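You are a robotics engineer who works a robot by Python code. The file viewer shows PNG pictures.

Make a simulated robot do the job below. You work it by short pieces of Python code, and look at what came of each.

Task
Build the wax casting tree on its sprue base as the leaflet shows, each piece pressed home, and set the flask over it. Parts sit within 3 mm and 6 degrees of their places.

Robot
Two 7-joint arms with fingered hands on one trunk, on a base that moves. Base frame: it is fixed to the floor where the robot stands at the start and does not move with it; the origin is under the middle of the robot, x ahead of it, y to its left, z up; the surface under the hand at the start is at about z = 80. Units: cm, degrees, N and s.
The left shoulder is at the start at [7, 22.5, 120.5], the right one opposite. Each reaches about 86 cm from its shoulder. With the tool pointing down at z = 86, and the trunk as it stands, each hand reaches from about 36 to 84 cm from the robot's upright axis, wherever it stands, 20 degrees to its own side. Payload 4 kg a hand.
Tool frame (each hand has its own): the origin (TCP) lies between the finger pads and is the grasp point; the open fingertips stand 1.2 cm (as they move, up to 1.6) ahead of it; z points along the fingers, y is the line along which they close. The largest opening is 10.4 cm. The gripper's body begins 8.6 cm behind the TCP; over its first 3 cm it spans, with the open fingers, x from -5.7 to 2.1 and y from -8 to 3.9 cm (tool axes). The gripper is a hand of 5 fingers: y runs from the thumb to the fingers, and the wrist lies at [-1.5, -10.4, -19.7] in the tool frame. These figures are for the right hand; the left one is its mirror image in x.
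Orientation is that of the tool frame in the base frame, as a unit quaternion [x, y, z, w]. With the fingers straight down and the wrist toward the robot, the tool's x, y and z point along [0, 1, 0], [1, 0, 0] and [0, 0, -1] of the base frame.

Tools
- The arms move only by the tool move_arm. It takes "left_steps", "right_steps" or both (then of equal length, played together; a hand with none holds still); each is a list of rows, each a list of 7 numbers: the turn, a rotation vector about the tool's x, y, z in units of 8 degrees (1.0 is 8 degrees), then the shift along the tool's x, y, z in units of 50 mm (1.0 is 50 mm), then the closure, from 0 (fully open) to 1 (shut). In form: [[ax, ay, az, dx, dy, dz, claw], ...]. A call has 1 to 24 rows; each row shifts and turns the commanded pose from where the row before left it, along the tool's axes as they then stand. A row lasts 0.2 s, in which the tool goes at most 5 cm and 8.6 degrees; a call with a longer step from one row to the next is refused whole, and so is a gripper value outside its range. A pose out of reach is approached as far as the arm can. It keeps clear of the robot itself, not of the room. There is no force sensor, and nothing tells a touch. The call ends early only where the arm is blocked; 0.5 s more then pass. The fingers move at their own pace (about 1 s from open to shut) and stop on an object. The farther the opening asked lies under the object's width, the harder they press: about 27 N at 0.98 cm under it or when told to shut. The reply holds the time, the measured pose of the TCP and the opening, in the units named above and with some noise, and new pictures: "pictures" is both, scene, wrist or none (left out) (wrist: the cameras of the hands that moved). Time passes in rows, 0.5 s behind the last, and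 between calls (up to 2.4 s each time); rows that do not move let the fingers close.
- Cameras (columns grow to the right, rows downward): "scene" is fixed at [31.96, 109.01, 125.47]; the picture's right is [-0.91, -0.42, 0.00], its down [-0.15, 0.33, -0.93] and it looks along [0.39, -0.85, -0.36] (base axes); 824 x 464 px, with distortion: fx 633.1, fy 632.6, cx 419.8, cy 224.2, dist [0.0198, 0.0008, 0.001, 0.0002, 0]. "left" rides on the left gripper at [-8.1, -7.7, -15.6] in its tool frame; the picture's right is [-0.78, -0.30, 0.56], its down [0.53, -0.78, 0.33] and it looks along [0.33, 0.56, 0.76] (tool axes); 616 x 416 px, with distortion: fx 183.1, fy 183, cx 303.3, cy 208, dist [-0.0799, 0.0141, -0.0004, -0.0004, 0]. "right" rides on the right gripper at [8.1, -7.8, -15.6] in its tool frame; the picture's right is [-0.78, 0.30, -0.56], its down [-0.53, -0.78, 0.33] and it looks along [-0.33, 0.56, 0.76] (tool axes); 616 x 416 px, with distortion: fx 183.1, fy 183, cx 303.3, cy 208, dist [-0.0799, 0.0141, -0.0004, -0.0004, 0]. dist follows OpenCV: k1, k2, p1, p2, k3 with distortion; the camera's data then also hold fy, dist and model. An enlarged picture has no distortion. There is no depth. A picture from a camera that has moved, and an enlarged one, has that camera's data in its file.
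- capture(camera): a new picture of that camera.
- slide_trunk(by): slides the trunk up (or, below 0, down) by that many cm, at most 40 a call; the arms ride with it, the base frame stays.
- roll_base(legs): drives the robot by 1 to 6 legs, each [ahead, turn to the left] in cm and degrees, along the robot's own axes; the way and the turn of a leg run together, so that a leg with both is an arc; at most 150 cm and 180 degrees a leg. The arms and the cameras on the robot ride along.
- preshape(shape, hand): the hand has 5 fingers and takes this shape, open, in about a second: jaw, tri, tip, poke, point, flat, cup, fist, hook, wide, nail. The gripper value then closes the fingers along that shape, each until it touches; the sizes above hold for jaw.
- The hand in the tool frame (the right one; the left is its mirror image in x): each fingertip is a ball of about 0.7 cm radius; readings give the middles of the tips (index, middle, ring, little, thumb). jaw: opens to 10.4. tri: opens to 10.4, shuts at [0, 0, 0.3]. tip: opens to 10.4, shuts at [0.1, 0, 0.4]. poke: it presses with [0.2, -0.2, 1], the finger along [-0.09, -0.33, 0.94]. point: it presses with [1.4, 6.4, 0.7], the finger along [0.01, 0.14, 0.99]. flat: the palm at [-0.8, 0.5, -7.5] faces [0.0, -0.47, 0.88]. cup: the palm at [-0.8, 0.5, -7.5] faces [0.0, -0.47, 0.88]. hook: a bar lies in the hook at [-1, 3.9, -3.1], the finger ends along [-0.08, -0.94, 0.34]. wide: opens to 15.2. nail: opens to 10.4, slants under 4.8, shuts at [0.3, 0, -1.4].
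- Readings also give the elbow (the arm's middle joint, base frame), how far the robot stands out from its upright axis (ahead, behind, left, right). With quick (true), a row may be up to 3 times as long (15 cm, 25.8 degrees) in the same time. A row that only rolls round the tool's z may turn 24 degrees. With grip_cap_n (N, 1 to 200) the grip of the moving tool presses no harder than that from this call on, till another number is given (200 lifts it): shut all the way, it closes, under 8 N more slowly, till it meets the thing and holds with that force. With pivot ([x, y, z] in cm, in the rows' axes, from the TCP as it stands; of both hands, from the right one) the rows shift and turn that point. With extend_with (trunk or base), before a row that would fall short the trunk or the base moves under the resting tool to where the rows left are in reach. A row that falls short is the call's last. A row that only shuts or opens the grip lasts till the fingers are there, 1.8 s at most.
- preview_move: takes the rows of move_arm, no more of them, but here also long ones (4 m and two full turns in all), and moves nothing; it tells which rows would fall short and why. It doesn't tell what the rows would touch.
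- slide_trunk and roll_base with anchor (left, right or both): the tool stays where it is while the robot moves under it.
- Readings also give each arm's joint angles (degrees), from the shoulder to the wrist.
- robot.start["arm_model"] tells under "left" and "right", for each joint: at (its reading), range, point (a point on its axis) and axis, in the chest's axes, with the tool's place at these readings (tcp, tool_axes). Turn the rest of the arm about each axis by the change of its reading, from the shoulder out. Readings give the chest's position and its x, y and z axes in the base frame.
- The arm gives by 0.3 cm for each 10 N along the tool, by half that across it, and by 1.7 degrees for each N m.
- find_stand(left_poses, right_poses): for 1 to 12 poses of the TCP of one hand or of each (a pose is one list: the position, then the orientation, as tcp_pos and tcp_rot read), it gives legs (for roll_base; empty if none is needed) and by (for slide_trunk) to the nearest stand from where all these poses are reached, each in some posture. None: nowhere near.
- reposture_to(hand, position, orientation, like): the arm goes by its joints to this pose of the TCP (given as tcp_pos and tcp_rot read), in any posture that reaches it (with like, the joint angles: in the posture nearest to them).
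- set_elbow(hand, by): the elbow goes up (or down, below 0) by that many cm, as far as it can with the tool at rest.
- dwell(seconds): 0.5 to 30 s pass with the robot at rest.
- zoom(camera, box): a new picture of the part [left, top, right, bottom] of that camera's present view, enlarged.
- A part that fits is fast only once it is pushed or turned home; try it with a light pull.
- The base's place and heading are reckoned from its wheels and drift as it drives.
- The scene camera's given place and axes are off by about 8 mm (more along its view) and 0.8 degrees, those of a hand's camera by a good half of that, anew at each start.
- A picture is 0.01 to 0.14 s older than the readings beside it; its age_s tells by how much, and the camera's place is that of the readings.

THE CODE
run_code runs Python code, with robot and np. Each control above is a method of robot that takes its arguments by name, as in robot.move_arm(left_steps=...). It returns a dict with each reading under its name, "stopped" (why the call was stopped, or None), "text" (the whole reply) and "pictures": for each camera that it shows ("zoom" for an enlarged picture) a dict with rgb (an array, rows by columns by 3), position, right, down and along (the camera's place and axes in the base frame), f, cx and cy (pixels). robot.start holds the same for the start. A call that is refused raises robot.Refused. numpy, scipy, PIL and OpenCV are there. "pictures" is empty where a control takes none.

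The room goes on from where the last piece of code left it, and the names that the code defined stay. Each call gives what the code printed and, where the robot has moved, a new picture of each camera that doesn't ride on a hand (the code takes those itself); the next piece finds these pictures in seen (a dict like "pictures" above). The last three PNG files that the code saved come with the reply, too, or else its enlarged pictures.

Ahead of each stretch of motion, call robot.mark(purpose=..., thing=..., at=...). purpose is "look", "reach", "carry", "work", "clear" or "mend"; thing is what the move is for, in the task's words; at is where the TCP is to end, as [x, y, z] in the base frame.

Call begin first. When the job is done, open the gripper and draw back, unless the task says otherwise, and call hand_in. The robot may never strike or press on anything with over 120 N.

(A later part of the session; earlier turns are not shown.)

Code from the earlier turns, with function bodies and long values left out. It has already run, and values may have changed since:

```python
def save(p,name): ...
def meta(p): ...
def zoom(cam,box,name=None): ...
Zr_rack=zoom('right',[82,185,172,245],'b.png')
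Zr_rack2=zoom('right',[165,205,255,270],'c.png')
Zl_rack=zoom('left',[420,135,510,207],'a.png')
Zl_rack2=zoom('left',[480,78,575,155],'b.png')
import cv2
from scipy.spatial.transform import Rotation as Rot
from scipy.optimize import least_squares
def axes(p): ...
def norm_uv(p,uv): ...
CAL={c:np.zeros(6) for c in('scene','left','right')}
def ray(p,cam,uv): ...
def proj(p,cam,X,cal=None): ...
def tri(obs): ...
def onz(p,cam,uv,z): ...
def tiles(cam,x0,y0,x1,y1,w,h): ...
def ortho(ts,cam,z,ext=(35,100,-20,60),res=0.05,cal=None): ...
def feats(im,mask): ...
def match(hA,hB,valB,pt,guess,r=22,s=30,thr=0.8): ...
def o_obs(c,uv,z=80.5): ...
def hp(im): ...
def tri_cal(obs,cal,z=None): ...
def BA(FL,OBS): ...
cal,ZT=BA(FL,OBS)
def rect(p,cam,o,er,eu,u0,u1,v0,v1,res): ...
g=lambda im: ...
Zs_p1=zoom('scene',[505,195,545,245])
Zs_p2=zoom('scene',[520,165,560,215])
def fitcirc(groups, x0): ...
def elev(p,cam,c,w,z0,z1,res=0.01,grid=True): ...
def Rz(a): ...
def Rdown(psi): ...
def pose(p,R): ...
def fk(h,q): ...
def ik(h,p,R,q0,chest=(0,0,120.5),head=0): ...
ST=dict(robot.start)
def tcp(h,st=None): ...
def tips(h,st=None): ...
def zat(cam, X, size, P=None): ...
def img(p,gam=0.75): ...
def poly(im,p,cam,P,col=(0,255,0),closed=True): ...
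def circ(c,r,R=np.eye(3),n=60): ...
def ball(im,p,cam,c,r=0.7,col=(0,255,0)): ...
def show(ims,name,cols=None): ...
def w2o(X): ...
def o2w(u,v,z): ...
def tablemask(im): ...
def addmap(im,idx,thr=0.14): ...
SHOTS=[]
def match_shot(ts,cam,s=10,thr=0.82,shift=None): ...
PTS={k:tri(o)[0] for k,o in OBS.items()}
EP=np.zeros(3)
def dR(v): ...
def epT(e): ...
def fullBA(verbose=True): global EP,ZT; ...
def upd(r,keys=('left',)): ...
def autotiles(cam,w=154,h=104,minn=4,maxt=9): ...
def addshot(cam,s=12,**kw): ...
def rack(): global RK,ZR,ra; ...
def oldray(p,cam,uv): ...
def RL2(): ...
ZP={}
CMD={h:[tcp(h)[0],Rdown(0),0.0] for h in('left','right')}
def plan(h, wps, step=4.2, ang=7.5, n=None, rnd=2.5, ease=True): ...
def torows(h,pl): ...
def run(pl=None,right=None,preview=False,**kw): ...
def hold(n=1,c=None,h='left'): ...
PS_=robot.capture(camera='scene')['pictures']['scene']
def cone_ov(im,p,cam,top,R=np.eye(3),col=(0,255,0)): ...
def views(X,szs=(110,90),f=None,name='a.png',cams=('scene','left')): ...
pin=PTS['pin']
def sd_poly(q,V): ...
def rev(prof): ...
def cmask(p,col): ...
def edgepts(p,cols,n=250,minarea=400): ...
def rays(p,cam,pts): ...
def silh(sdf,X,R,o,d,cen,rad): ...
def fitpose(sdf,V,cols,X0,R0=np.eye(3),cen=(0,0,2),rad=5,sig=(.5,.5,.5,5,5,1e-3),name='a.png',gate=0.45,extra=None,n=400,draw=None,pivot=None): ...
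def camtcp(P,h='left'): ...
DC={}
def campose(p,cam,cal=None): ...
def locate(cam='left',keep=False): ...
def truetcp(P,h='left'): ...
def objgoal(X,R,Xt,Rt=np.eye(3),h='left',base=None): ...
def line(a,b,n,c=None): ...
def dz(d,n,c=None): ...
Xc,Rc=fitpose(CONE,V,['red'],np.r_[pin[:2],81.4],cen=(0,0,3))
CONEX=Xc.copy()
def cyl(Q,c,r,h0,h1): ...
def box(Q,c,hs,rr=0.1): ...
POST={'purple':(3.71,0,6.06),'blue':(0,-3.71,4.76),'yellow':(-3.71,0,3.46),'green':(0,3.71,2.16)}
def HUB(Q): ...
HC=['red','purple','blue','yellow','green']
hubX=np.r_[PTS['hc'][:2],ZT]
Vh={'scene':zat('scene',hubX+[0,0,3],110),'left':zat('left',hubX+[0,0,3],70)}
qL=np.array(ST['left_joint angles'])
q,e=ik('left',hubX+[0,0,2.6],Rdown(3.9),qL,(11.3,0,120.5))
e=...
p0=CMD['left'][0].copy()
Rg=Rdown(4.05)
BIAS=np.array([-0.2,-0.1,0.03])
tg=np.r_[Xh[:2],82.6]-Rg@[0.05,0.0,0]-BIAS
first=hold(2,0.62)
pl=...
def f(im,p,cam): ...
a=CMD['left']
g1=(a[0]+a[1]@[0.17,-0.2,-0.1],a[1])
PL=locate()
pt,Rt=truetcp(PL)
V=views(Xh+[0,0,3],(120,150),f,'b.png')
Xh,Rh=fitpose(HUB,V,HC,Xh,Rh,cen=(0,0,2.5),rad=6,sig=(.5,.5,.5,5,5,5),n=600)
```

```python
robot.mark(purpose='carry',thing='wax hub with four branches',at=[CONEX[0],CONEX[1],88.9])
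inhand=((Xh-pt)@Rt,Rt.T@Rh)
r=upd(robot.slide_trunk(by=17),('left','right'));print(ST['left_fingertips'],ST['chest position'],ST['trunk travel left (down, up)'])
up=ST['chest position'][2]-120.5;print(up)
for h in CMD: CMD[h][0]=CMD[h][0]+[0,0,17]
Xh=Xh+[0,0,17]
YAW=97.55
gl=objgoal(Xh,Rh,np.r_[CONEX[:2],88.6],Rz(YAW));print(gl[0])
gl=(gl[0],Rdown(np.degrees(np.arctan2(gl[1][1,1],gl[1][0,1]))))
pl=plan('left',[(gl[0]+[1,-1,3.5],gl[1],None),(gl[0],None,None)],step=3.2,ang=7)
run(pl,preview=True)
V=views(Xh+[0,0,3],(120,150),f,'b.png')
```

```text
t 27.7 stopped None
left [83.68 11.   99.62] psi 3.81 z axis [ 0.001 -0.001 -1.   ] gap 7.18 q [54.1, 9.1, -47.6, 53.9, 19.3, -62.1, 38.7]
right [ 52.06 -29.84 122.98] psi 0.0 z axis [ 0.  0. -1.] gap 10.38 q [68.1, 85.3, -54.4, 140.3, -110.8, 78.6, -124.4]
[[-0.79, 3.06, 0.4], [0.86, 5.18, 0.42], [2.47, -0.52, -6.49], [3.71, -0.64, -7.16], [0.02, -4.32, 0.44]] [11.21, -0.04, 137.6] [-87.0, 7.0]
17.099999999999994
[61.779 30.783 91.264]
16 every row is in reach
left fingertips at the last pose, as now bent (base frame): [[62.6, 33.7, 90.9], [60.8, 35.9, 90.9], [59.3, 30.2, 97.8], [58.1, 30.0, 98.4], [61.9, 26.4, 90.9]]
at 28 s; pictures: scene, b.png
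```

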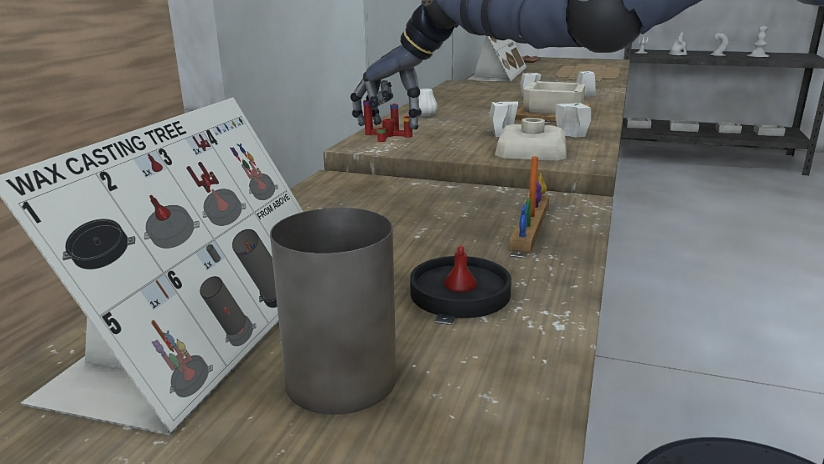

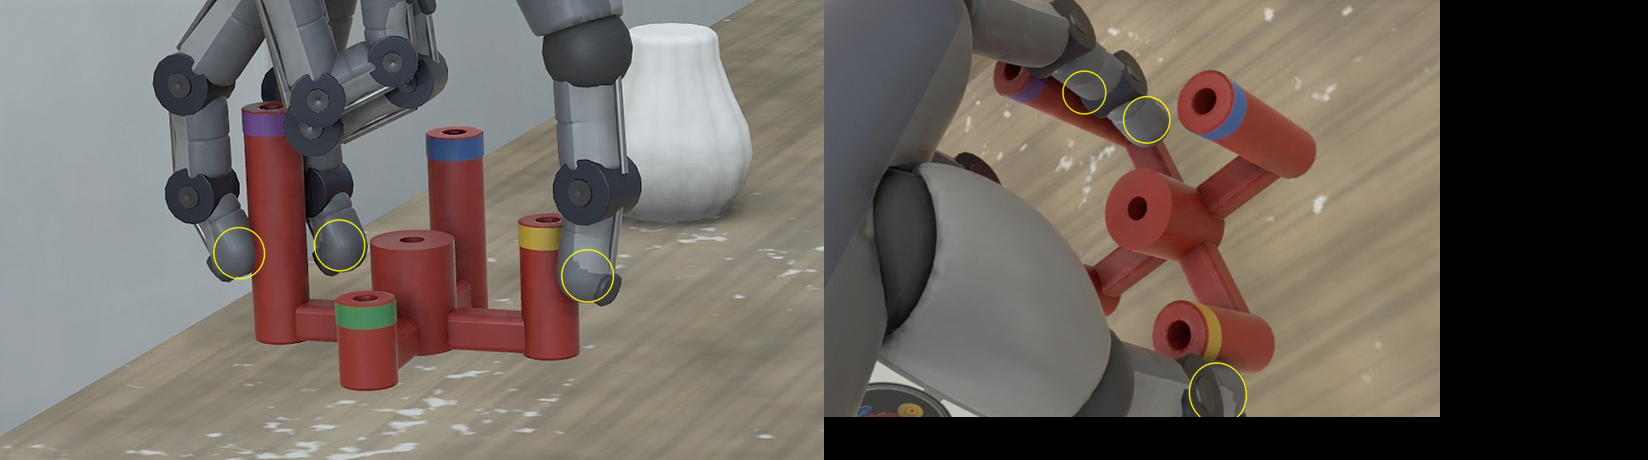

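```python
Xh,Rh=fitpose(HUB,V,HC,Xh+[0,0,-.15],Rh,cen=(0,0,2.5),rad=6,sig=(.5,.5,.5,5,5,5),n=500,name=None)
pt,Rt=truetcp(V['left']);inhand=((Xh-pt)@Rt,Rt.T@Rh);print(inhand[0])
gl=objgoal(Xh,Rh,np.r_[CONEX[:2],88.3],Rz(YAW));print(gl[0],gl[1][:,2])
pl=plan('left',[(gl[0]+[1,-1,3.5],gl[1],None),(gl[0],None,None)],step=3.2,ang=7)
run(pl);print(ST['left_fingertips'])
PL=locate(keep=True);pt,Rt=truetcp(PL);print(pt,CMD['left'][0])
Xh,Rh=pt+Rt@inhand[0],Rt@inhand[1];print('expected',Xh)
V=views(Xh+[0,0,1.5],(130,150),None,'b.png')
Xh,Rh=fitpose(HUB,V,HC,Xh,Rh,cen=(0,0,2.5),rad=6,sig=(.5,.5,.5,5,5,5),n=600)
def ypr(R): return 'yaw %.2f up %s'%(np.degrees(np.arctan2(R[1,0],R[0,0])),np.round(np.degrees(R[:2,2]),2))
print(ypr(Rh))
```

```text
scene 527 inliers 383 median 0.009
  left 507 inliers 243 median -0.016
 X [84.192 11.131 96.986] rot [-1.547  0.382  8.928] sd [0.005 0.006 0.006 0.142 0.114 0.094]
[0.012 0.465 2.593]
[61.869 30.842 90.982] [-0.027  0.005 -1.   ]
t 31.3 stopped None
left [61.84 30.68 91.19] psi 92.86 z axis [-0.028 -0.001 -1.   ] gap 7.18 q [22.6, 15.6, -24.1, 82.3, -12.9, -111.5, 104.0]
  err [-0.029 -0.162  0.208] [-0.332  0.039  0.197]
[[-0.79, 3.06, 0.4], [0.86, 5.18, 0.42], [2.47, -0.52, -6.49], [3.71, -0.64, -7.16], [0.07, -4.31, 0.4]]
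locate 39 [-0.023  0.003  0.016  0.061 -0.067  0.04 ] rms 0.011
[61.762 30.609 91.112] [61.869 30.842 90.982]
expected [61.648 31.074 88.522]
  scene 451 inliers 286 median 0.007
  left 489 inliers 267 median 0.003
 X [61.673 31.113 88.393] rot [-1.388  0.997 98.036] sd [0.006 0.008 0.008 0.208 0.132 0.092]
yaw 98.04 up [-0.35  1.47]
at 31 s; pictures: scene, b.png, a.png
```

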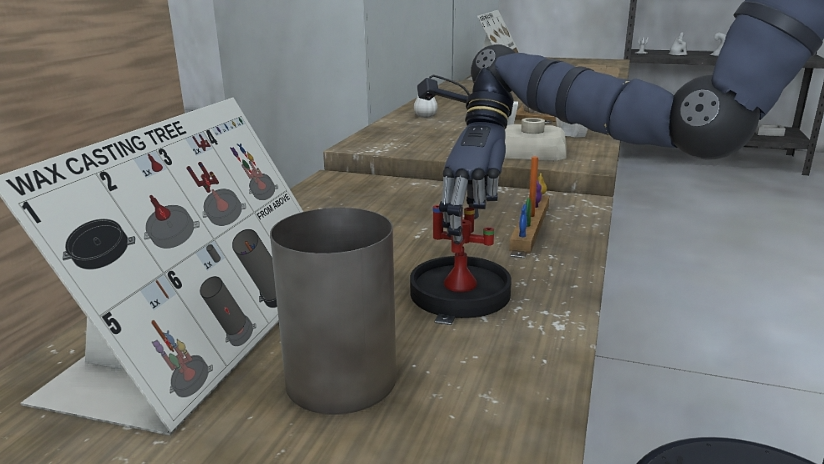

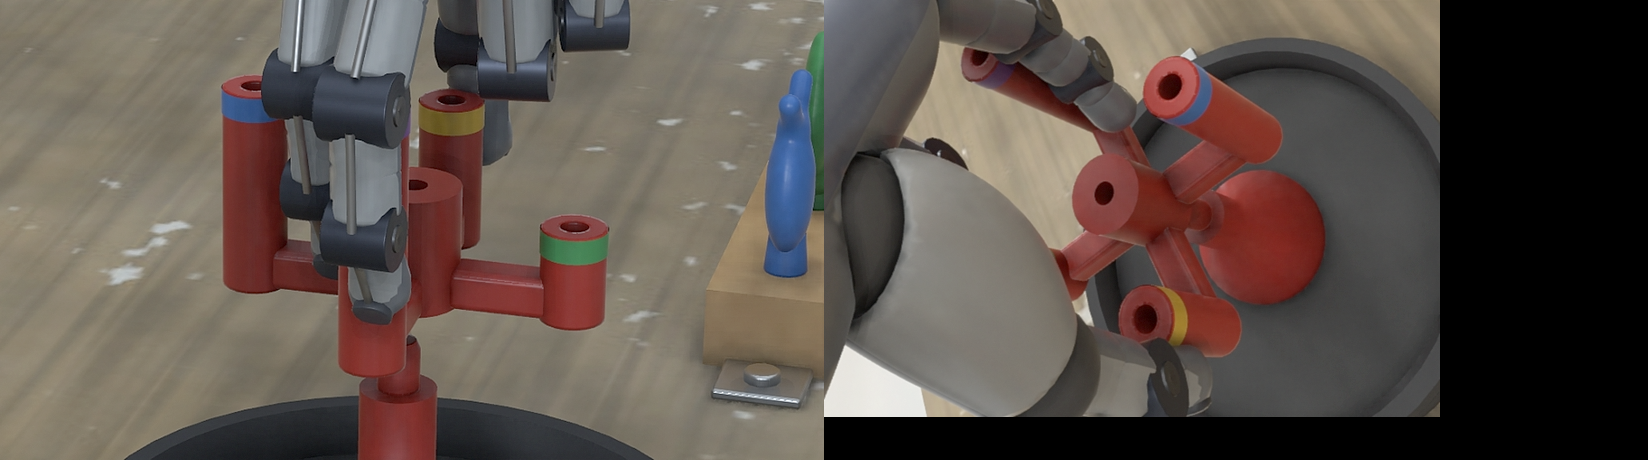

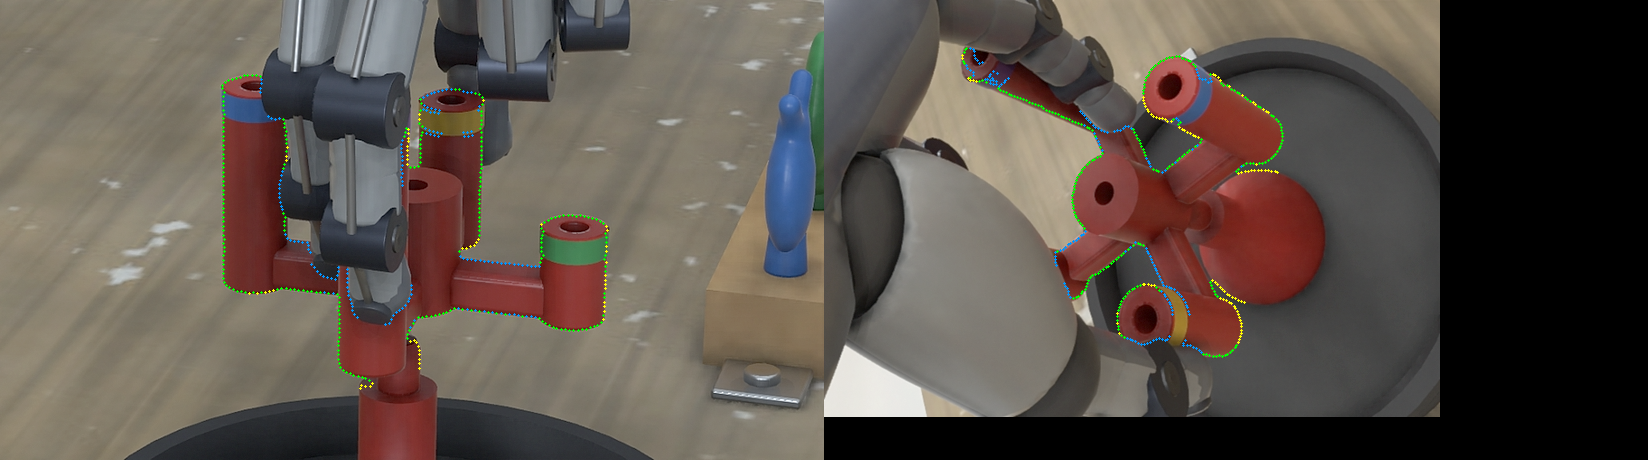

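```python
def mkhub(w,z0_,z1_,rr,rp=0.70,rb=1.09):
    def S(Q):
        d=cyl(Q,(0,0),rb,0,2.77)
        for x,y,h in POST.values(): d=np.minimum(d,cyl(Q,(x,y),rp,0,h))
        c=(0,0,(z0_+z1_)/2);hh=(z1_-z0_)/2
        return np.minimum(d,np.minimum(box(Q,c,(3.4,w,hh),rr),box(Q,c,(w,3.4,hh),rr)))
    return S
X0=np.array([83.758,10.98,80.0]);R0=Rz(4.05);D=[]
for cam,p in Vh.items():
    pts=edgepts(p,HC,700);o,d=rays(p,cam,pts);k=np.abs(silh(HUB,X0,R0,o,d,np.array([0,0,2.5]),6))<.25;D.append((o,d[k]))
def ff(x):
    e=np.concatenate([silh(mkhub(*x),X0,R0,o,d,np.array([0,0,2.5]),6) for o,d in D])/0.04
    return np.sign(e)*np.sqrt(np.log1p(e*e))
so=least_squares(ff,[.42,.1,1.05,.15,.7,1.09],diff_step=0.02,max_nfev=15);print(so.x);HUB=mkhub(*so.x)
V2={'scene':zat('scene',Xh+[0,0,2],100),'left':zat('left',Xh+[0,0,3],125)}
def dh(im,p,cam,X,R):
    for x,y,h in list(POST.values())+[(0,0,2.77)]: poly(im,p,cam,circ(X+R@[x,y,h],.31,R),(255,255,255))
    poly(im,p,cam,circ(CONEX+[0,0,4.8],.89),(0,255,255))
Xh,Rh=fitpose(HUB,V2,HC,Xh,Rh,cen=(0,0,2.5),rad=6,sig=(.5,.5,.5,5,5,5),n=700,gate=.2,draw=dh);print(ypr(Rh))
```

```text
[ 0.612 -0.082  1.101  0.656  0.716  1.094]
  scene 561 inliers 497 median 0.002
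  left 502 inliers 367 median 0.012
 X [61.647 31.137 88.382] rot [-0.794  0.621 98.134] sd [0.004 0.006 0.005 0.151 0.094 0.074]
yaw 98.14 up [-0.17  0.87]
at 31 s; pictures: a.png
```

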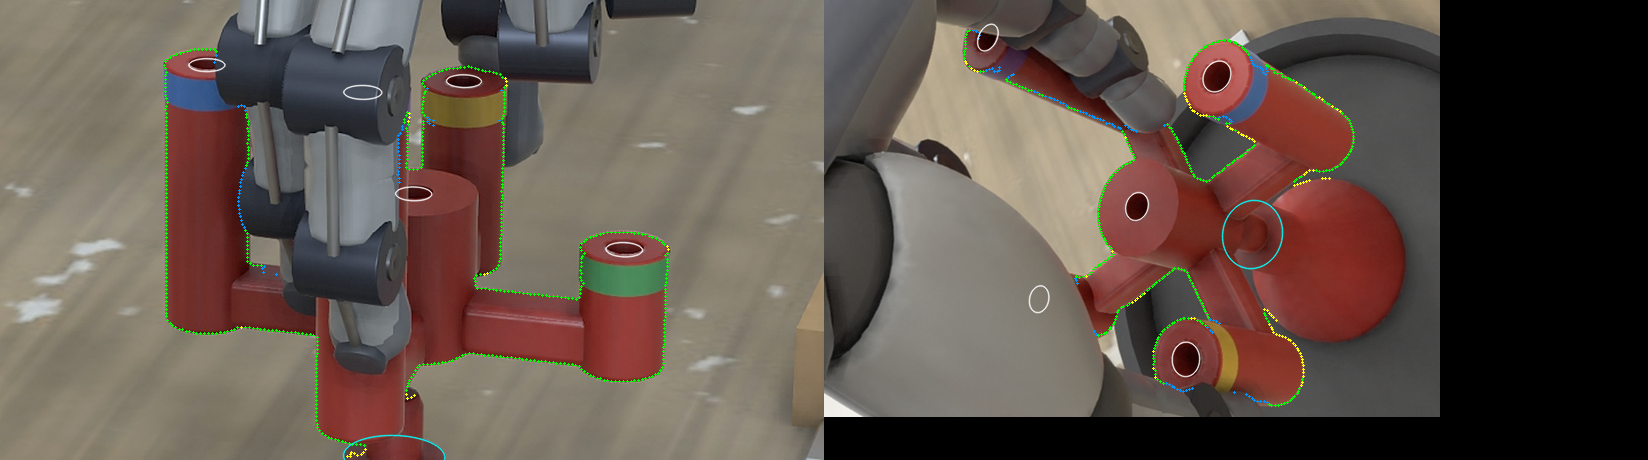

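```python
YAW=97.6;CT=np.array([61.86,31.32]);ZH=CONEX[2]+4.8
g1=objgoal(Xh,Rh,np.r_[CT,87.7],Rz(YAW));g2=objgoal(Xh,Rh,np.r_[CT,ZH+0.1],Rz(YAW))
inh=(Xh-truetcp(PL)[0])@truetcp(PL)[1],truetcp(PL)[1].T@Rh
run(line(CMD['left'],g1,2)+line(g1,g2,5));print(ST['left_fingertips'])
def measure(sdf,cols,X,R,cen,rad,szs,sig=(.5,.5,.5,5,5,5),gate=.35,draw=None,off=None,n=600,name='a.png',extra=None):
    global PL,V
    PL=locate();pt,Rt=truetcp(PL);print('tcp',pt,'true-cmd',pt-CMD['left'][0])
    c=X+R@np.array(cen if off is None else off,float)
    V={'scene':zat('scene',c,szs[0],PS_),'left':zat('left',c,szs[1],PL)}
    X,R=fitpose(sdf,V,cols,X,R,cen=cen,rad=rad,sig=sig,n=n,gate=gate,draw=draw,name=name,extra=extra);print(ypr(R),'in hand',(X-pt)@Rt);return X,R
Xh,Rh=measure(HUB,HC,np.r_[CT,ZH+0.15],Rz(YAW),(0,0,2.5),6,(110,130),draw=dh,gate=.25)
```

```text
t 33.2 stopped None
left [62.21 30.84 89.05] psi 92.05 z axis [-0.03   0.017 -0.999] gap 7.19 q [22.7, 14.8, -25.0, 78.0, -13.9, -107.6, 104.9]
  err [ 0.123 -0.144  0.178] [-0.189  0.015 -0.081]
[[-0.79, 3.06, 0.4], [1.03, 5.12, 0.4], [2.53, -0.33, -6.46], [3.71, -0.64, -7.16], [0.07, -4.31, 0.4]]
locate 34 [-0.044  0.085  0.016 -0.034 -0.089  0.084] rms 0.013
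tcp [62.086 30.74  89.031] true-cmd [-0.001 -0.244  0.159]
  scene 495 inliers 411 median 0.001
  left 469 inliers 338 median 0.015
 X [61.9   31.333 86.331] rot [ 0.08   0.065 97.238] sd [0.005 0.007 0.005 0.159 0.104 0.079]
yaw 97.24 up [ 0.09 -0.  ] in hand [0.083 0.547 2.714]
at 33 s; pictures: scene, a.png
```

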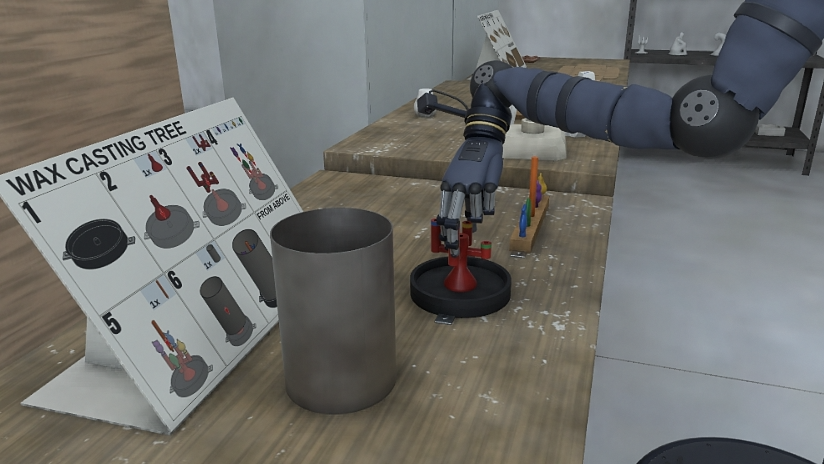

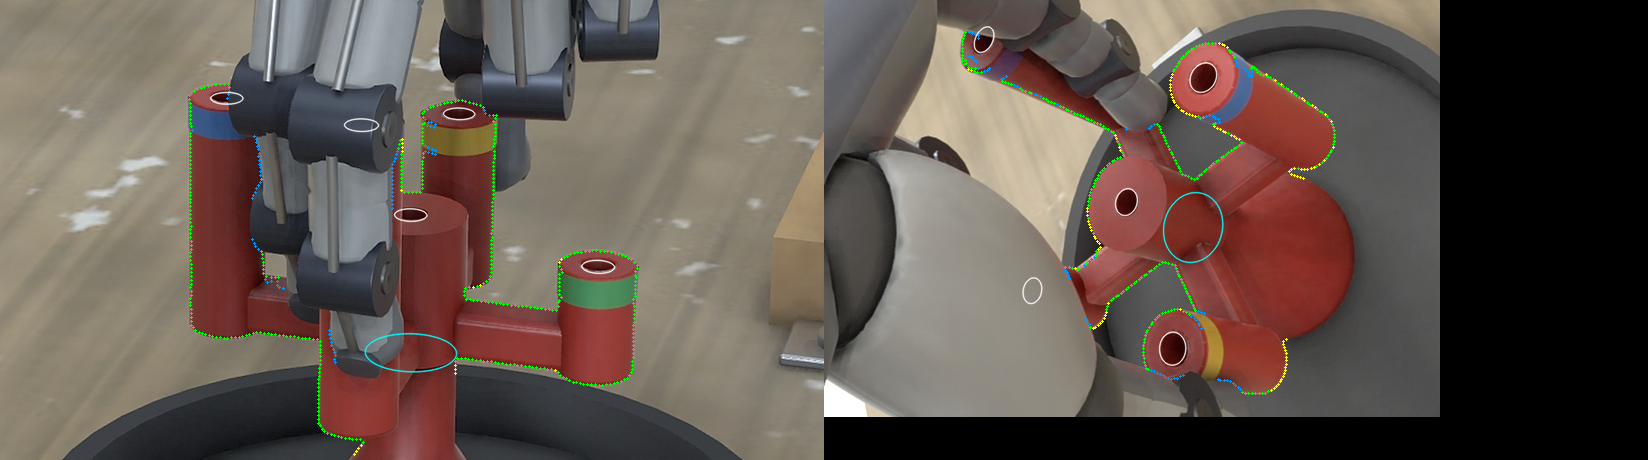

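```python
robot.mark(purpose='work',thing='wax hub with four branches',at=[62.1,30.8,88.8])
g=objgoal(Xh,Rh,Xh+[-0.03,0,-0.72],Rz(0.3)@Rh)
run(line(CMD['left'],g,3));print(ST['left_fingertips'])
Xh,Rh=measure(HUB,HC,np.r_[CT,ZH],Rz(YAW),(0,0,2.5),6,(110,130),draw=dh,gate=.25)
```

```text
t 34.1 stopped None
left [62.02 30.83 88.83] psi 92.39 z axis [-0.026  0.019 -0.999] gap 6.95 q [22.7, 14.6, -24.7, 77.2, -14.1, -107.0, 105.4]
  err [-0.039 -0.155  0.678] [-0.065 -0.216 -0.042]
[[-0.84, 2.57, 0.31], [1.03, 5.12, 0.4], [2.53, -0.33, -6.46], [3.71, -0.64, -7.16], [0.2, -4.28, 0.29]]
locate 35 [-0.111  0.037 -0.074  0.014  0.059  0.06 ] rms 0.014
tcp [62.115 30.748 88.797] true-cmd [ 0.056 -0.237  0.645]
  scene 495 inliers 409 median 0.002
  left 475 inliers 329 median 0.017
 X [61.868 31.31  86.209] rot [-0.49   0.377 97.486] sd [0.005 0.007 0.006 0.167 0.106 0.082]
yaw 97.49 up [-0.11  0.54] in hand [0.157 0.524 2.603]
at 34 s; pictures: scene, a.png
```

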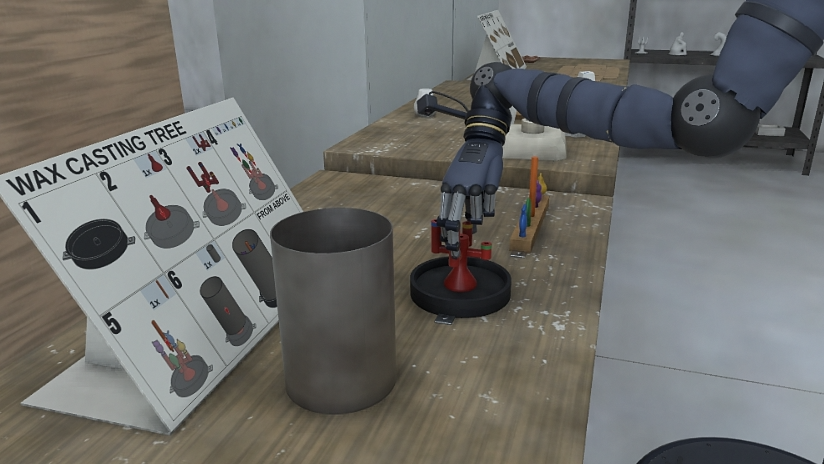

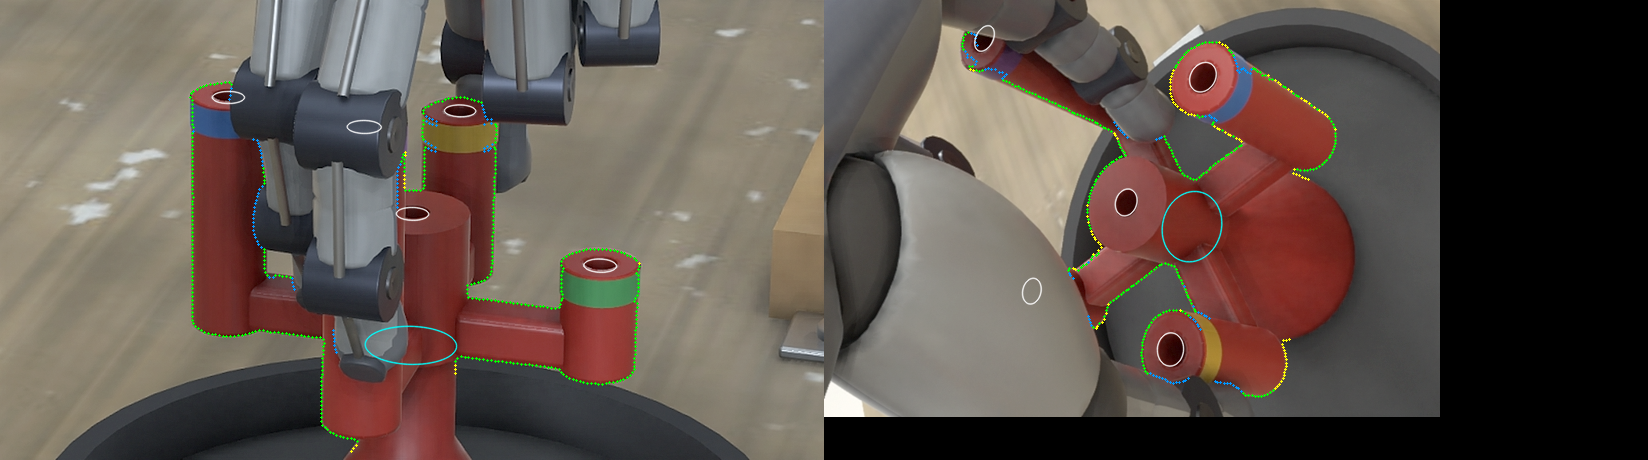

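```python
run(dz(0.72,3));print(ST['left_fingertips'])
Xh,Rh=measure(HUB,HC,Xh,Rh,(0,0,2.5),6,(110,130),draw=dh,gate=.25)
```

```text
t 35.1 stopped None
left [62.01 30.94 89.  ] psi 92.51 z axis [-0.028  0.015 -0.999] gap 6.96 q [22.6, 14.7, -24.6, 77.9, -14.0, -107.6, 105.1]
  err [-0.049 -0.045  0.128] [-0.294 -0.108  0.077]
[[-0.84, 2.57, 0.31], [1.03, 5.12, 0.4], [2.53, -0.33, -6.46], [3.71, -0.64, -7.16], [0.2, -4.28, 0.29]]
locate 33 [-0.024  0.108  0.013  0.098 -0.077 -0.039] rms 0.012
tcp [62.092 30.765 88.908] true-cmd [ 0.033 -0.22   0.036]
  scene 493 inliers 417 median 0.004
  left 466 inliers 325 median 0.019
 X [61.868 31.32  86.205] rot [-0.564  0.344 97.574] sd [0.005 0.007 0.006 0.164 0.106 0.08 ]
yaw 97.57 up [-0.17  0.56] in hand [0.118 0.521 2.717]
at 35 s; pictures: scene, a.png
```

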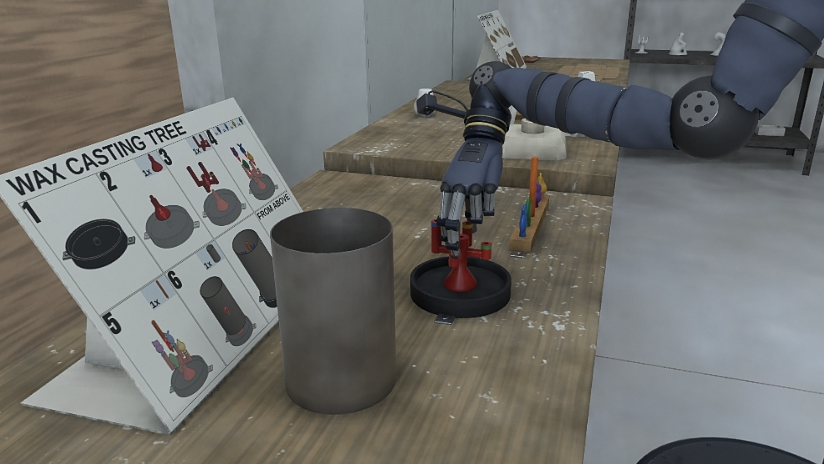

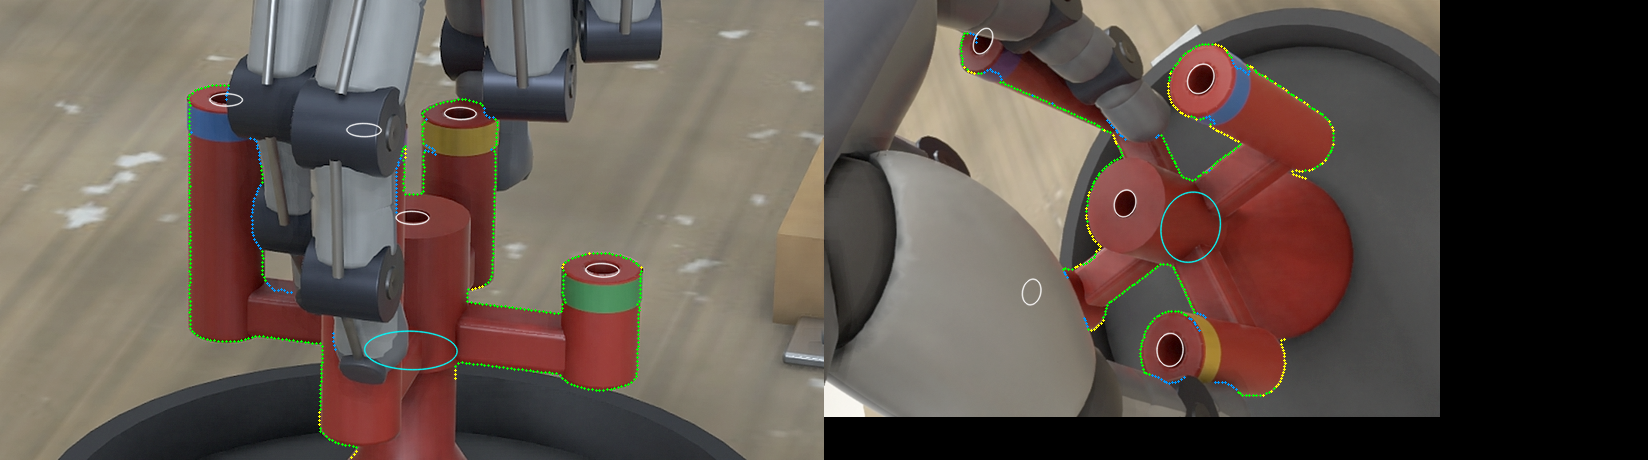

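```python
HUBX,HUBR=Xh.copy(),Rh.copy()
def key_(p,cam): return (cam,)+tuple(np.round(p['position'],3))+tuple(np.round(p['along'],4))
def syncDC():
    Re,te=epT(EP)
    for s in SHOTS[1:]:
        c=CAL[s['cam']]+s['d'];o=s['pos']+s['M']@c[:3];M=s['M']@dR(c[3:])
        if s['ep']==0: o=Re@o+te;M=Re@M
        tot=np.r_[s['M'].T@(o-s['pos']),np.degrees(Rot.from_matrix(s['M'].T@M).as_rotvec())]
        s['dc']=tot-CAL[s['cam']]
syncDC()
for p,cam,i in[(Zl_rack,'left',1),(Zr_rack,'right',2),(ZP['blue','left'],'left',3),(ZP['blue','right'],'right',4)]:
    assert np.allclose(p['position'],SHOTS[i]['pos']);DC[key_(p,cam)]=SHOTS[i]['dc']
def ell(Q,c,s):
    q=(Q-c)/s;k0=np.linalg.norm(q,axis=-1);k1=np.linalg.norm(q/s,axis=-1)+1e-9;return k0*(k0-1)/k1
def cap(Q,a,b,r0,r1=None):
    a=np.array(a,float);e=np.array(b)-a;t=np.clip(((Q-a)@e)/(e@e),0,1);return np.linalg.norm(Q-a-t[...,None]*e,axis=-1)-(r0 if r1 is None else r0+(r1-r0)*t)
def smin(a,b,k):
    k=abs(k)+1e-4;h=np.maximum(k-np.abs(a-b),0)/k;return np.minimum(a,b)-h*h*k/4
PINL=[0.9,0.29]
def stem(Q,r=0.58,top=1.3,r1=0.5):
    a=np.hypot(Q[...,0],Q[...,1])-(r+(r1-r)*np.clip(Q[...,2]/top,0,1));b=np.maximum(-Q[...,2],Q[...,2]-top)
    d=np.minimum(np.maximum(a,b),0)+np.hypot(np.maximum(a,0),np.maximum(b,0))
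    return np.minimum(d,cyl(Q,(0,0),PINL[1]-0.08,-PINL[0]+0.08,0.1)-0.08)
def mir(Q): return np.stack([np.abs(Q[...,0]),Q[...,1],Q[...,2]],-1)
def mk(n,x):
    A=np.array
    if n=='green': return lambda Q: np.minimum(stem(Q),smin(ell(Q,A([0,0,x[0]]),A(x[1:4])),ell(Q,A([0,0,x[4]]),A(x[5:8])),0.1))
    if n=='blue': return lambda Q: np.minimum(stem(Q),smin(ell(Q,A([0,0,x[0]]),A(x[1:4])),cap(mir(Q),(0,0,x[4]),(x[5],0,x[6]),x[7],x[8]),x[9]))
    if n=='purple': return lambda Q: np.minimum(stem(Q),smin(smin(ell(Q,A([0,0,x[0]]),A(x[1:4])),ell(Q,A([0,0,x[4]]),A(x[5:8])),0.15),cap(mir(Q),(x[8],0,4.0),(x[9],0,x[10]),.25,.12),0.15))
    if n=='yellow': return lambda Q: np.minimum(stem(Q),smin(smin(ell(Q,A([0,0,x[0]]),A([x[1],x[1],x[2]])),ell(Q,A([0,0,x[3]]),A([x[4],x[4],x[5]])),x[6]),cap(Q,(0,0,4),(x[7],0,x[8]),.19,.16),0.2))
PAR={'green':[2.7,1.4,.5,1.9,3.6,.9,.45,1.5],'blue':[2.4,1.1,.65,1.9,3.9,1.05,5.0,.33,.28,.3],'purple':[2.0,1.25,1.1,1.5,3.7,1.1,.95,.9,.6,.92,4.85],'yellow':[1.9,1.4,1.4,3.4,.7,1.1,.8,.1,4.95]}
rl=PTS['rlug'];rl2=RL2();ra=rl2-rl;ra[2]=0;ra/=np.linalg.norm(ra);rc=(rl+rl2)/2;RYAW=np.degrees(np.arctan2(ra[1],ra[0]));print(RYAW,rc,PTS['rod'])
ZRK=82.14
RK={n:np.r_[(rc+ra*s)[:2],ZRK] for n,s in zip(['blue','green','rod','purple','yellow'],[-10,-5,0,5,10])}
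VW={'blue':[(Zs_p1,'scene'),(Zl_rack,'left'),(Zr_rack,'right'),(ZP['blue','left'],'left'),(ZP['blue','right'],'right')],
'green':[(Zs_p1,'scene'),(Zl_rack,'left'),(Zr_rack,'right'),(ZP['green','left'],'left'),(ZP['green','right'],'right')],
'purple':[(Zs_p2,'scene'),(Zl_rack2,'left'),(Zr_rack2,'right'),(ZP['purple','right'],'right')],
'yellow':[(Zs_p2,'scene'),(Zl_rack2,'left'),(Zr_rack2,'right'),(ZP['yellow','right'],'right')]}
cen=np.array([0,0,2.4])
def fitmodel(n,poses=None):
    # poses: extra (p,cam,X,R) views of the held piece
    D=[]
    for p,cam in VW[n]:
        pts=edgepts(p,[n],120);o,d=rays(p,cam,pts);k=np.abs(silh(mk(n,PAR[n]),RK[n],Rz(RYAW),o,d,cen,3.6))<.4;D.append((p,pts[k],o,d[k]))
    x0=np.r_[0,0,0,PAR[n]]
    def res(x): return [silh(mk(n,x[3:]),RK[n]+[x[0],x[1],0],Rz(RYAW+x[2]*10),o,d,cen,3.6) for _,_,o,d in D]
    x=x0.copy()
    for sc in(.1,.04):
        def f(x):
            e=np.concatenate(res(x))/sc;return np.r_[np.sign(e)*np.sqrt(np.log1p(e*e)),(x-x0)/.15]
        x=least_squares(f,x,jac=lambda x:np.array([(f(x+.005*e)-f(x-.005*e))/.01 for e in np.eye(len(x))]).T,max_nfev=8).x
    ims=[]
    for (p,pts,_,_),e in zip(D,res(x)):
        im=img(p)
        for uv,ee in zip(pts,e): cv2.circle(im,(int(round(uv[0])),int(round(uv[1]))),2,(0,255,0) if abs(ee)<.04 else((255,255,0) if ee>0 else(0,150,255)),-1)
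        c=pts.mean(0).astype(int);im=np.pad(im,((200,200),(200,200),(0,0)))[c[1]+30:c[1]+370,c[0]+30:c[0]+370];ims.append(im)
    print(n,x);PAR[n]=list(x[3:]);return x,ims+[np.zeros_like(ims[0])]*(5-len(ims))
al=[];RKF={}
for n in('green','blue','purple','yellow'):
    x,ims=fitmodel(n);al+=ims;RKF[n]=(RK[n]+[x[0],x[1],0],Rz(RYAW+x[2]*10))
show(al,'a.png',5)
```

```text
-82.25588762466718 [59.786  1.783 80.518] [59.792  1.775 93.259]
green [-0.005 -0.02   0.05   2.701  1.369  0.445  1.895  3.629  0.858  0.448  1.54 ]
blue [-0.002  0.008  0.007  2.462  1.049  0.585  1.851  4.051  0.994  5.158  0.276  0.267  0.523]
purple [-0.005 -0.025 -0.06   2.195  1.201  1.059  1.41   3.808  1.056  0.908  0.943  0.703  0.898  4.942]
yellow [-0.024 -0.013 -0.011  2.085  1.343  1.133  3.496  0.647  1.131  0.811  0.177  5.021]
at 35 s; pictures: a.png
```

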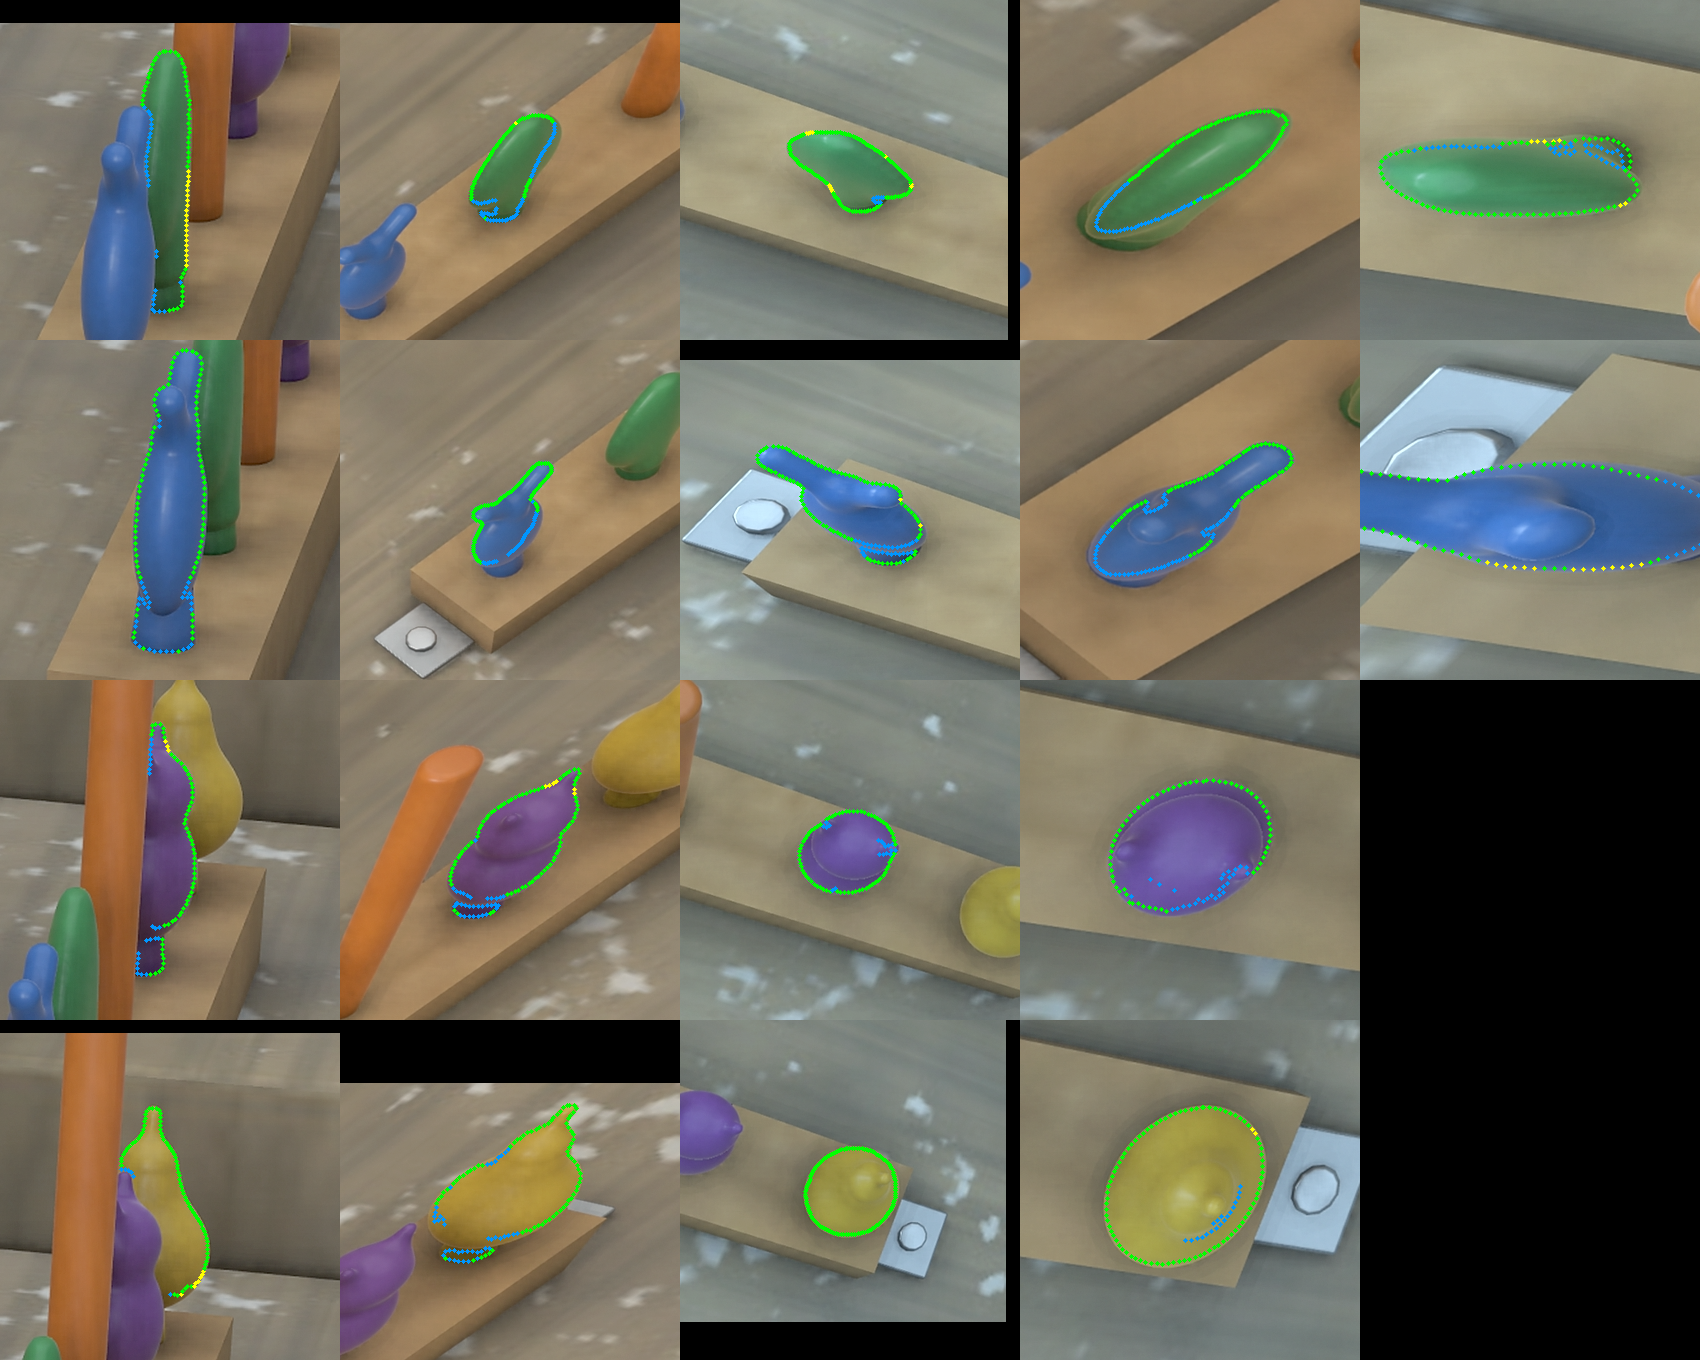

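```python
def cmask(p,col):
    hsv=cv2.cvtColor(cv2.GaussianBlur(np.asarray(p['rgb']).astype(np.uint8),(0,0),0.8),cv2.COLOR_RGB2HSV).astype(int);h,s,v=hsv[...,0]*2,hsv[...,1],hsv[...,2]
    return {'red':((h<14)|(h>340))&(s>95)&(v>25),'green':(h>68)&(h<165)&(s>55)&(v>15),'blue':(h>208)&(h<245)&(s>75)&(v>35),'purple':(h>255)&(h<325)&(s>55)&(v>15),
            'yellow':(h>38)&(h<65)&(s>125)&(v>35),'orange':(h>13)&(h<33)&(s>150)&(v>60)}[col]
robot.mark(purpose='clear',thing='wax hub with four branches',at=[62.1,30.9,95])
a=CMD['left'];p0=a[0]+a[1]@[-0.05,0.1,0.15];R0_=a[1].copy()
run([(p0,R0_,0.0)]*2+line((p0,R0_),(p0+[0,0,0.01],R0_),1,0.0));print(ST['left_fingertips'])
if min(ST['left_fingertips'][0][1],ST['left_fingertips'][1][1])>5.0:
    PSI=RYAW+90;Rg=Rdown(PSI);BIAS=np.array([-0.15,-0.1,0.1]);X=RKF['green'][0]
    tg=X+[0,0,2.75+0.38]-Rg@[0,-0.05,0]-BIAS
    pl=plan('left',[(p0+[0,0,6.8],None,0.0),(tg+[0.2,2,9.5],Rg,0.66),(tg+[0,0,5],None,None),(tg,None,None)],rnd=1.6)
    run(pl,preview=True)
    robot.mark(purpose='reach',thing='green wax leaf',at=tg.tolist())
    run(pl);print(ST['left_fingertips'])
    PL=locate(keep=True);pt,Rt=truetcp(PL);print(pt,pt-CMD['left'][0],'leaf in tool',(X+[0,0,2.75]-pt)@Rt)
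    def ft(im,p,cam):
        for t in tips('left')[[0,1,4]]: ball(im,p,cam,t,0.66,(255,255,0))
    V=views(X+[0,0,4.5],(120,110),ft,'a.png')
```

```text
t 36.2 stopped None
left [62.01 30.91 88.92] psi 92.51 z axis [-0.028  0.015 -0.999] gap 9.51 q [22.7, 14.7, -24.6, 77.7, -14.0, -107.5, 105.1]
  err [-0.09  -0.18   0.187] [-0.294 -0.108  0.077]
[[-0.79, 5.36, 0.47], [0.86, 5.86, 0.37], [2.5, -0.52, -6.12], [3.6, -0.91, -6.79], [0.12, -5.97, 0.25]]
17 every row is in reach
left fingertips at the last pose, as now bent (base frame): [[65.0, 6.7, 85.0], [65.0, 8.4, 84.9], [58.3, 9.1, 91.2], [58.0, 10.2, 91.9], [53.4, 5.9, 85.2]]
t 40.2 stopped None
left [59.34  6.54 85.15] psi 8.03 z axis [-0.003 -0.003 -1.   ] gap 3.58 q [14.5, 14.7, -49.4, 92.1, -11.2, -70.9, 61.5]
  err [ 0.033 -0.284 -0.02 ] [-0.173  0.151  0.283]
[[-0.88, 2.49, 0.35], [0.98, 2.5, 0.32], [2.53, -0.71, -5.5], [3.55, -0.84, -6.12], [-0.02, -2.53, 0.38]]
locate 120 [ 0.032  0.033 -0.131  0.027  0.001 -0.008] rms 0.009
[59.282  6.575 85.244] [-0.025 -0.249  0.074] leaf in tool [ 0.166 -0.153  0.354]
at 40 s; pictures: scene, a.png
```

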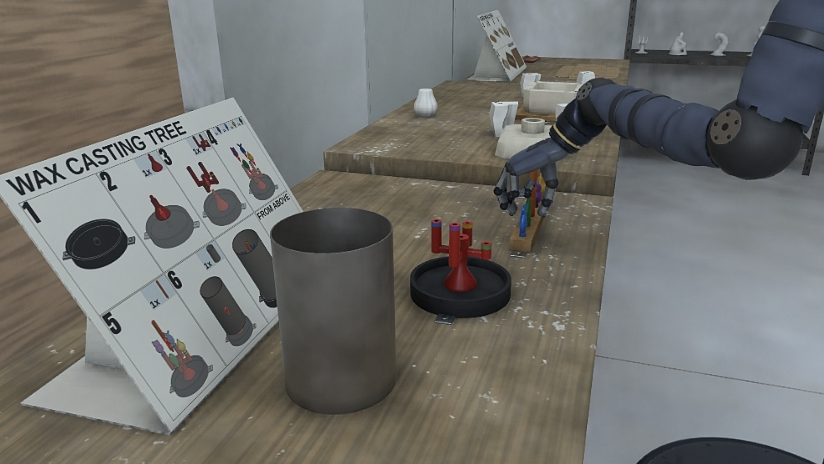

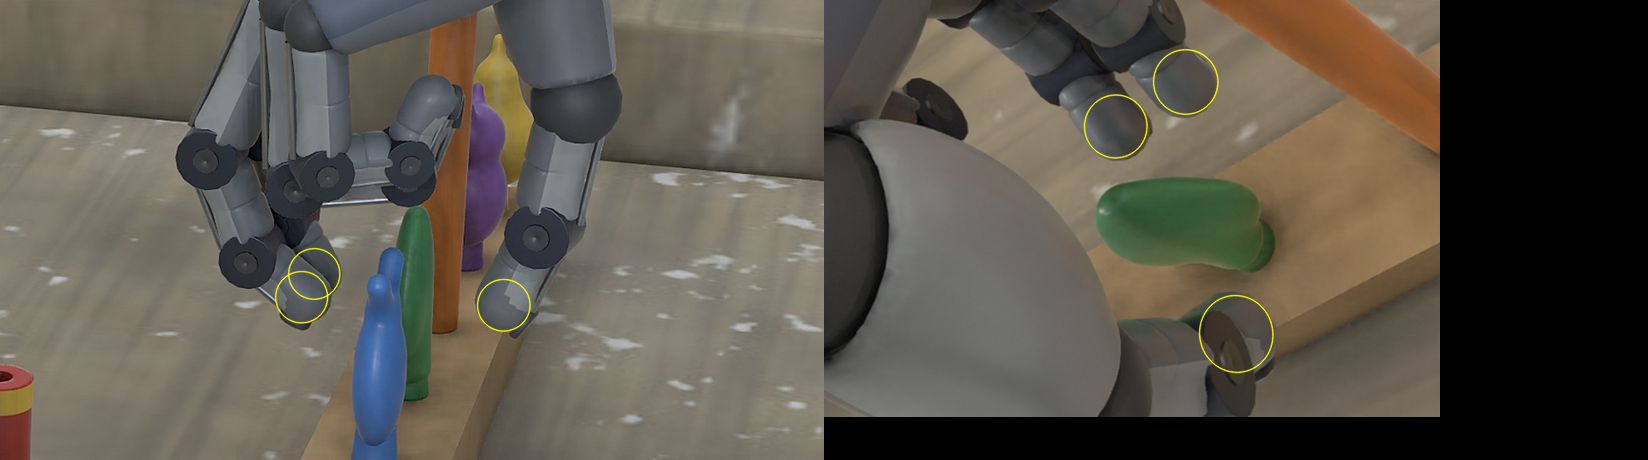

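```python
def grasp(d,pre,cap=16):
    a=CMD['left'];g1=a[0]+a[1]@np.array(d,float)
    run([(g1,a[1],(a[2]+pre)/2),(g1,a[1],pre),(g1,a[1],1.0),(g1,a[1],1.0)],grip_cap_n=cap);print(ST['left_fingertips'])
grasp([0.15,-0.1,0],0.84)
MG=mk('green',PAR['green'])
Xp,Rp=measure(MG,['green'],*RKF['green'],(0,0,2.4),3.6,(90,80),sig=(.5,.5,.2,5,5,10),n=400)
```

```text
t 42.7 stopped None
left [59.27  6.72 85.39] psi 8.03 z axis [-0.003 -0.003 -1.   ] gap 0.83 q [14.4, 14.9, -49.3, 92.6, -11.2, -71.0, 61.4]
  err [ 0.082 -0.239  0.22 ] [-0.173  0.151  0.283]
[[-0.85, 0.94, 0.39], [1.0, 0.97, 0.24], [2.5, -0.72, -6.14], [3.59, -0.73, -6.72], [-0.07, -0.9, 0.24]]
locate 122 [ 0.05   0.042 -0.06  -0.036 -0.073  0.018] rms 0.01
tcp [59.214  6.689 85.371] true-cmd [ 0.026 -0.27   0.201]
  scene 310 inliers 132 median -0.001
  left 252 inliers 189 median -0.002
 X [59.067  6.707 82.231] rot [ -3.84    3.456 -74.093] sd [0.007 0.009 0.013 0.362 0.197 1.028]
yaw -74.16 up [4.72 0.91] in hand [ 0.05  -0.142  3.14 ]
at 43 s; pictures: scene, a.png
```

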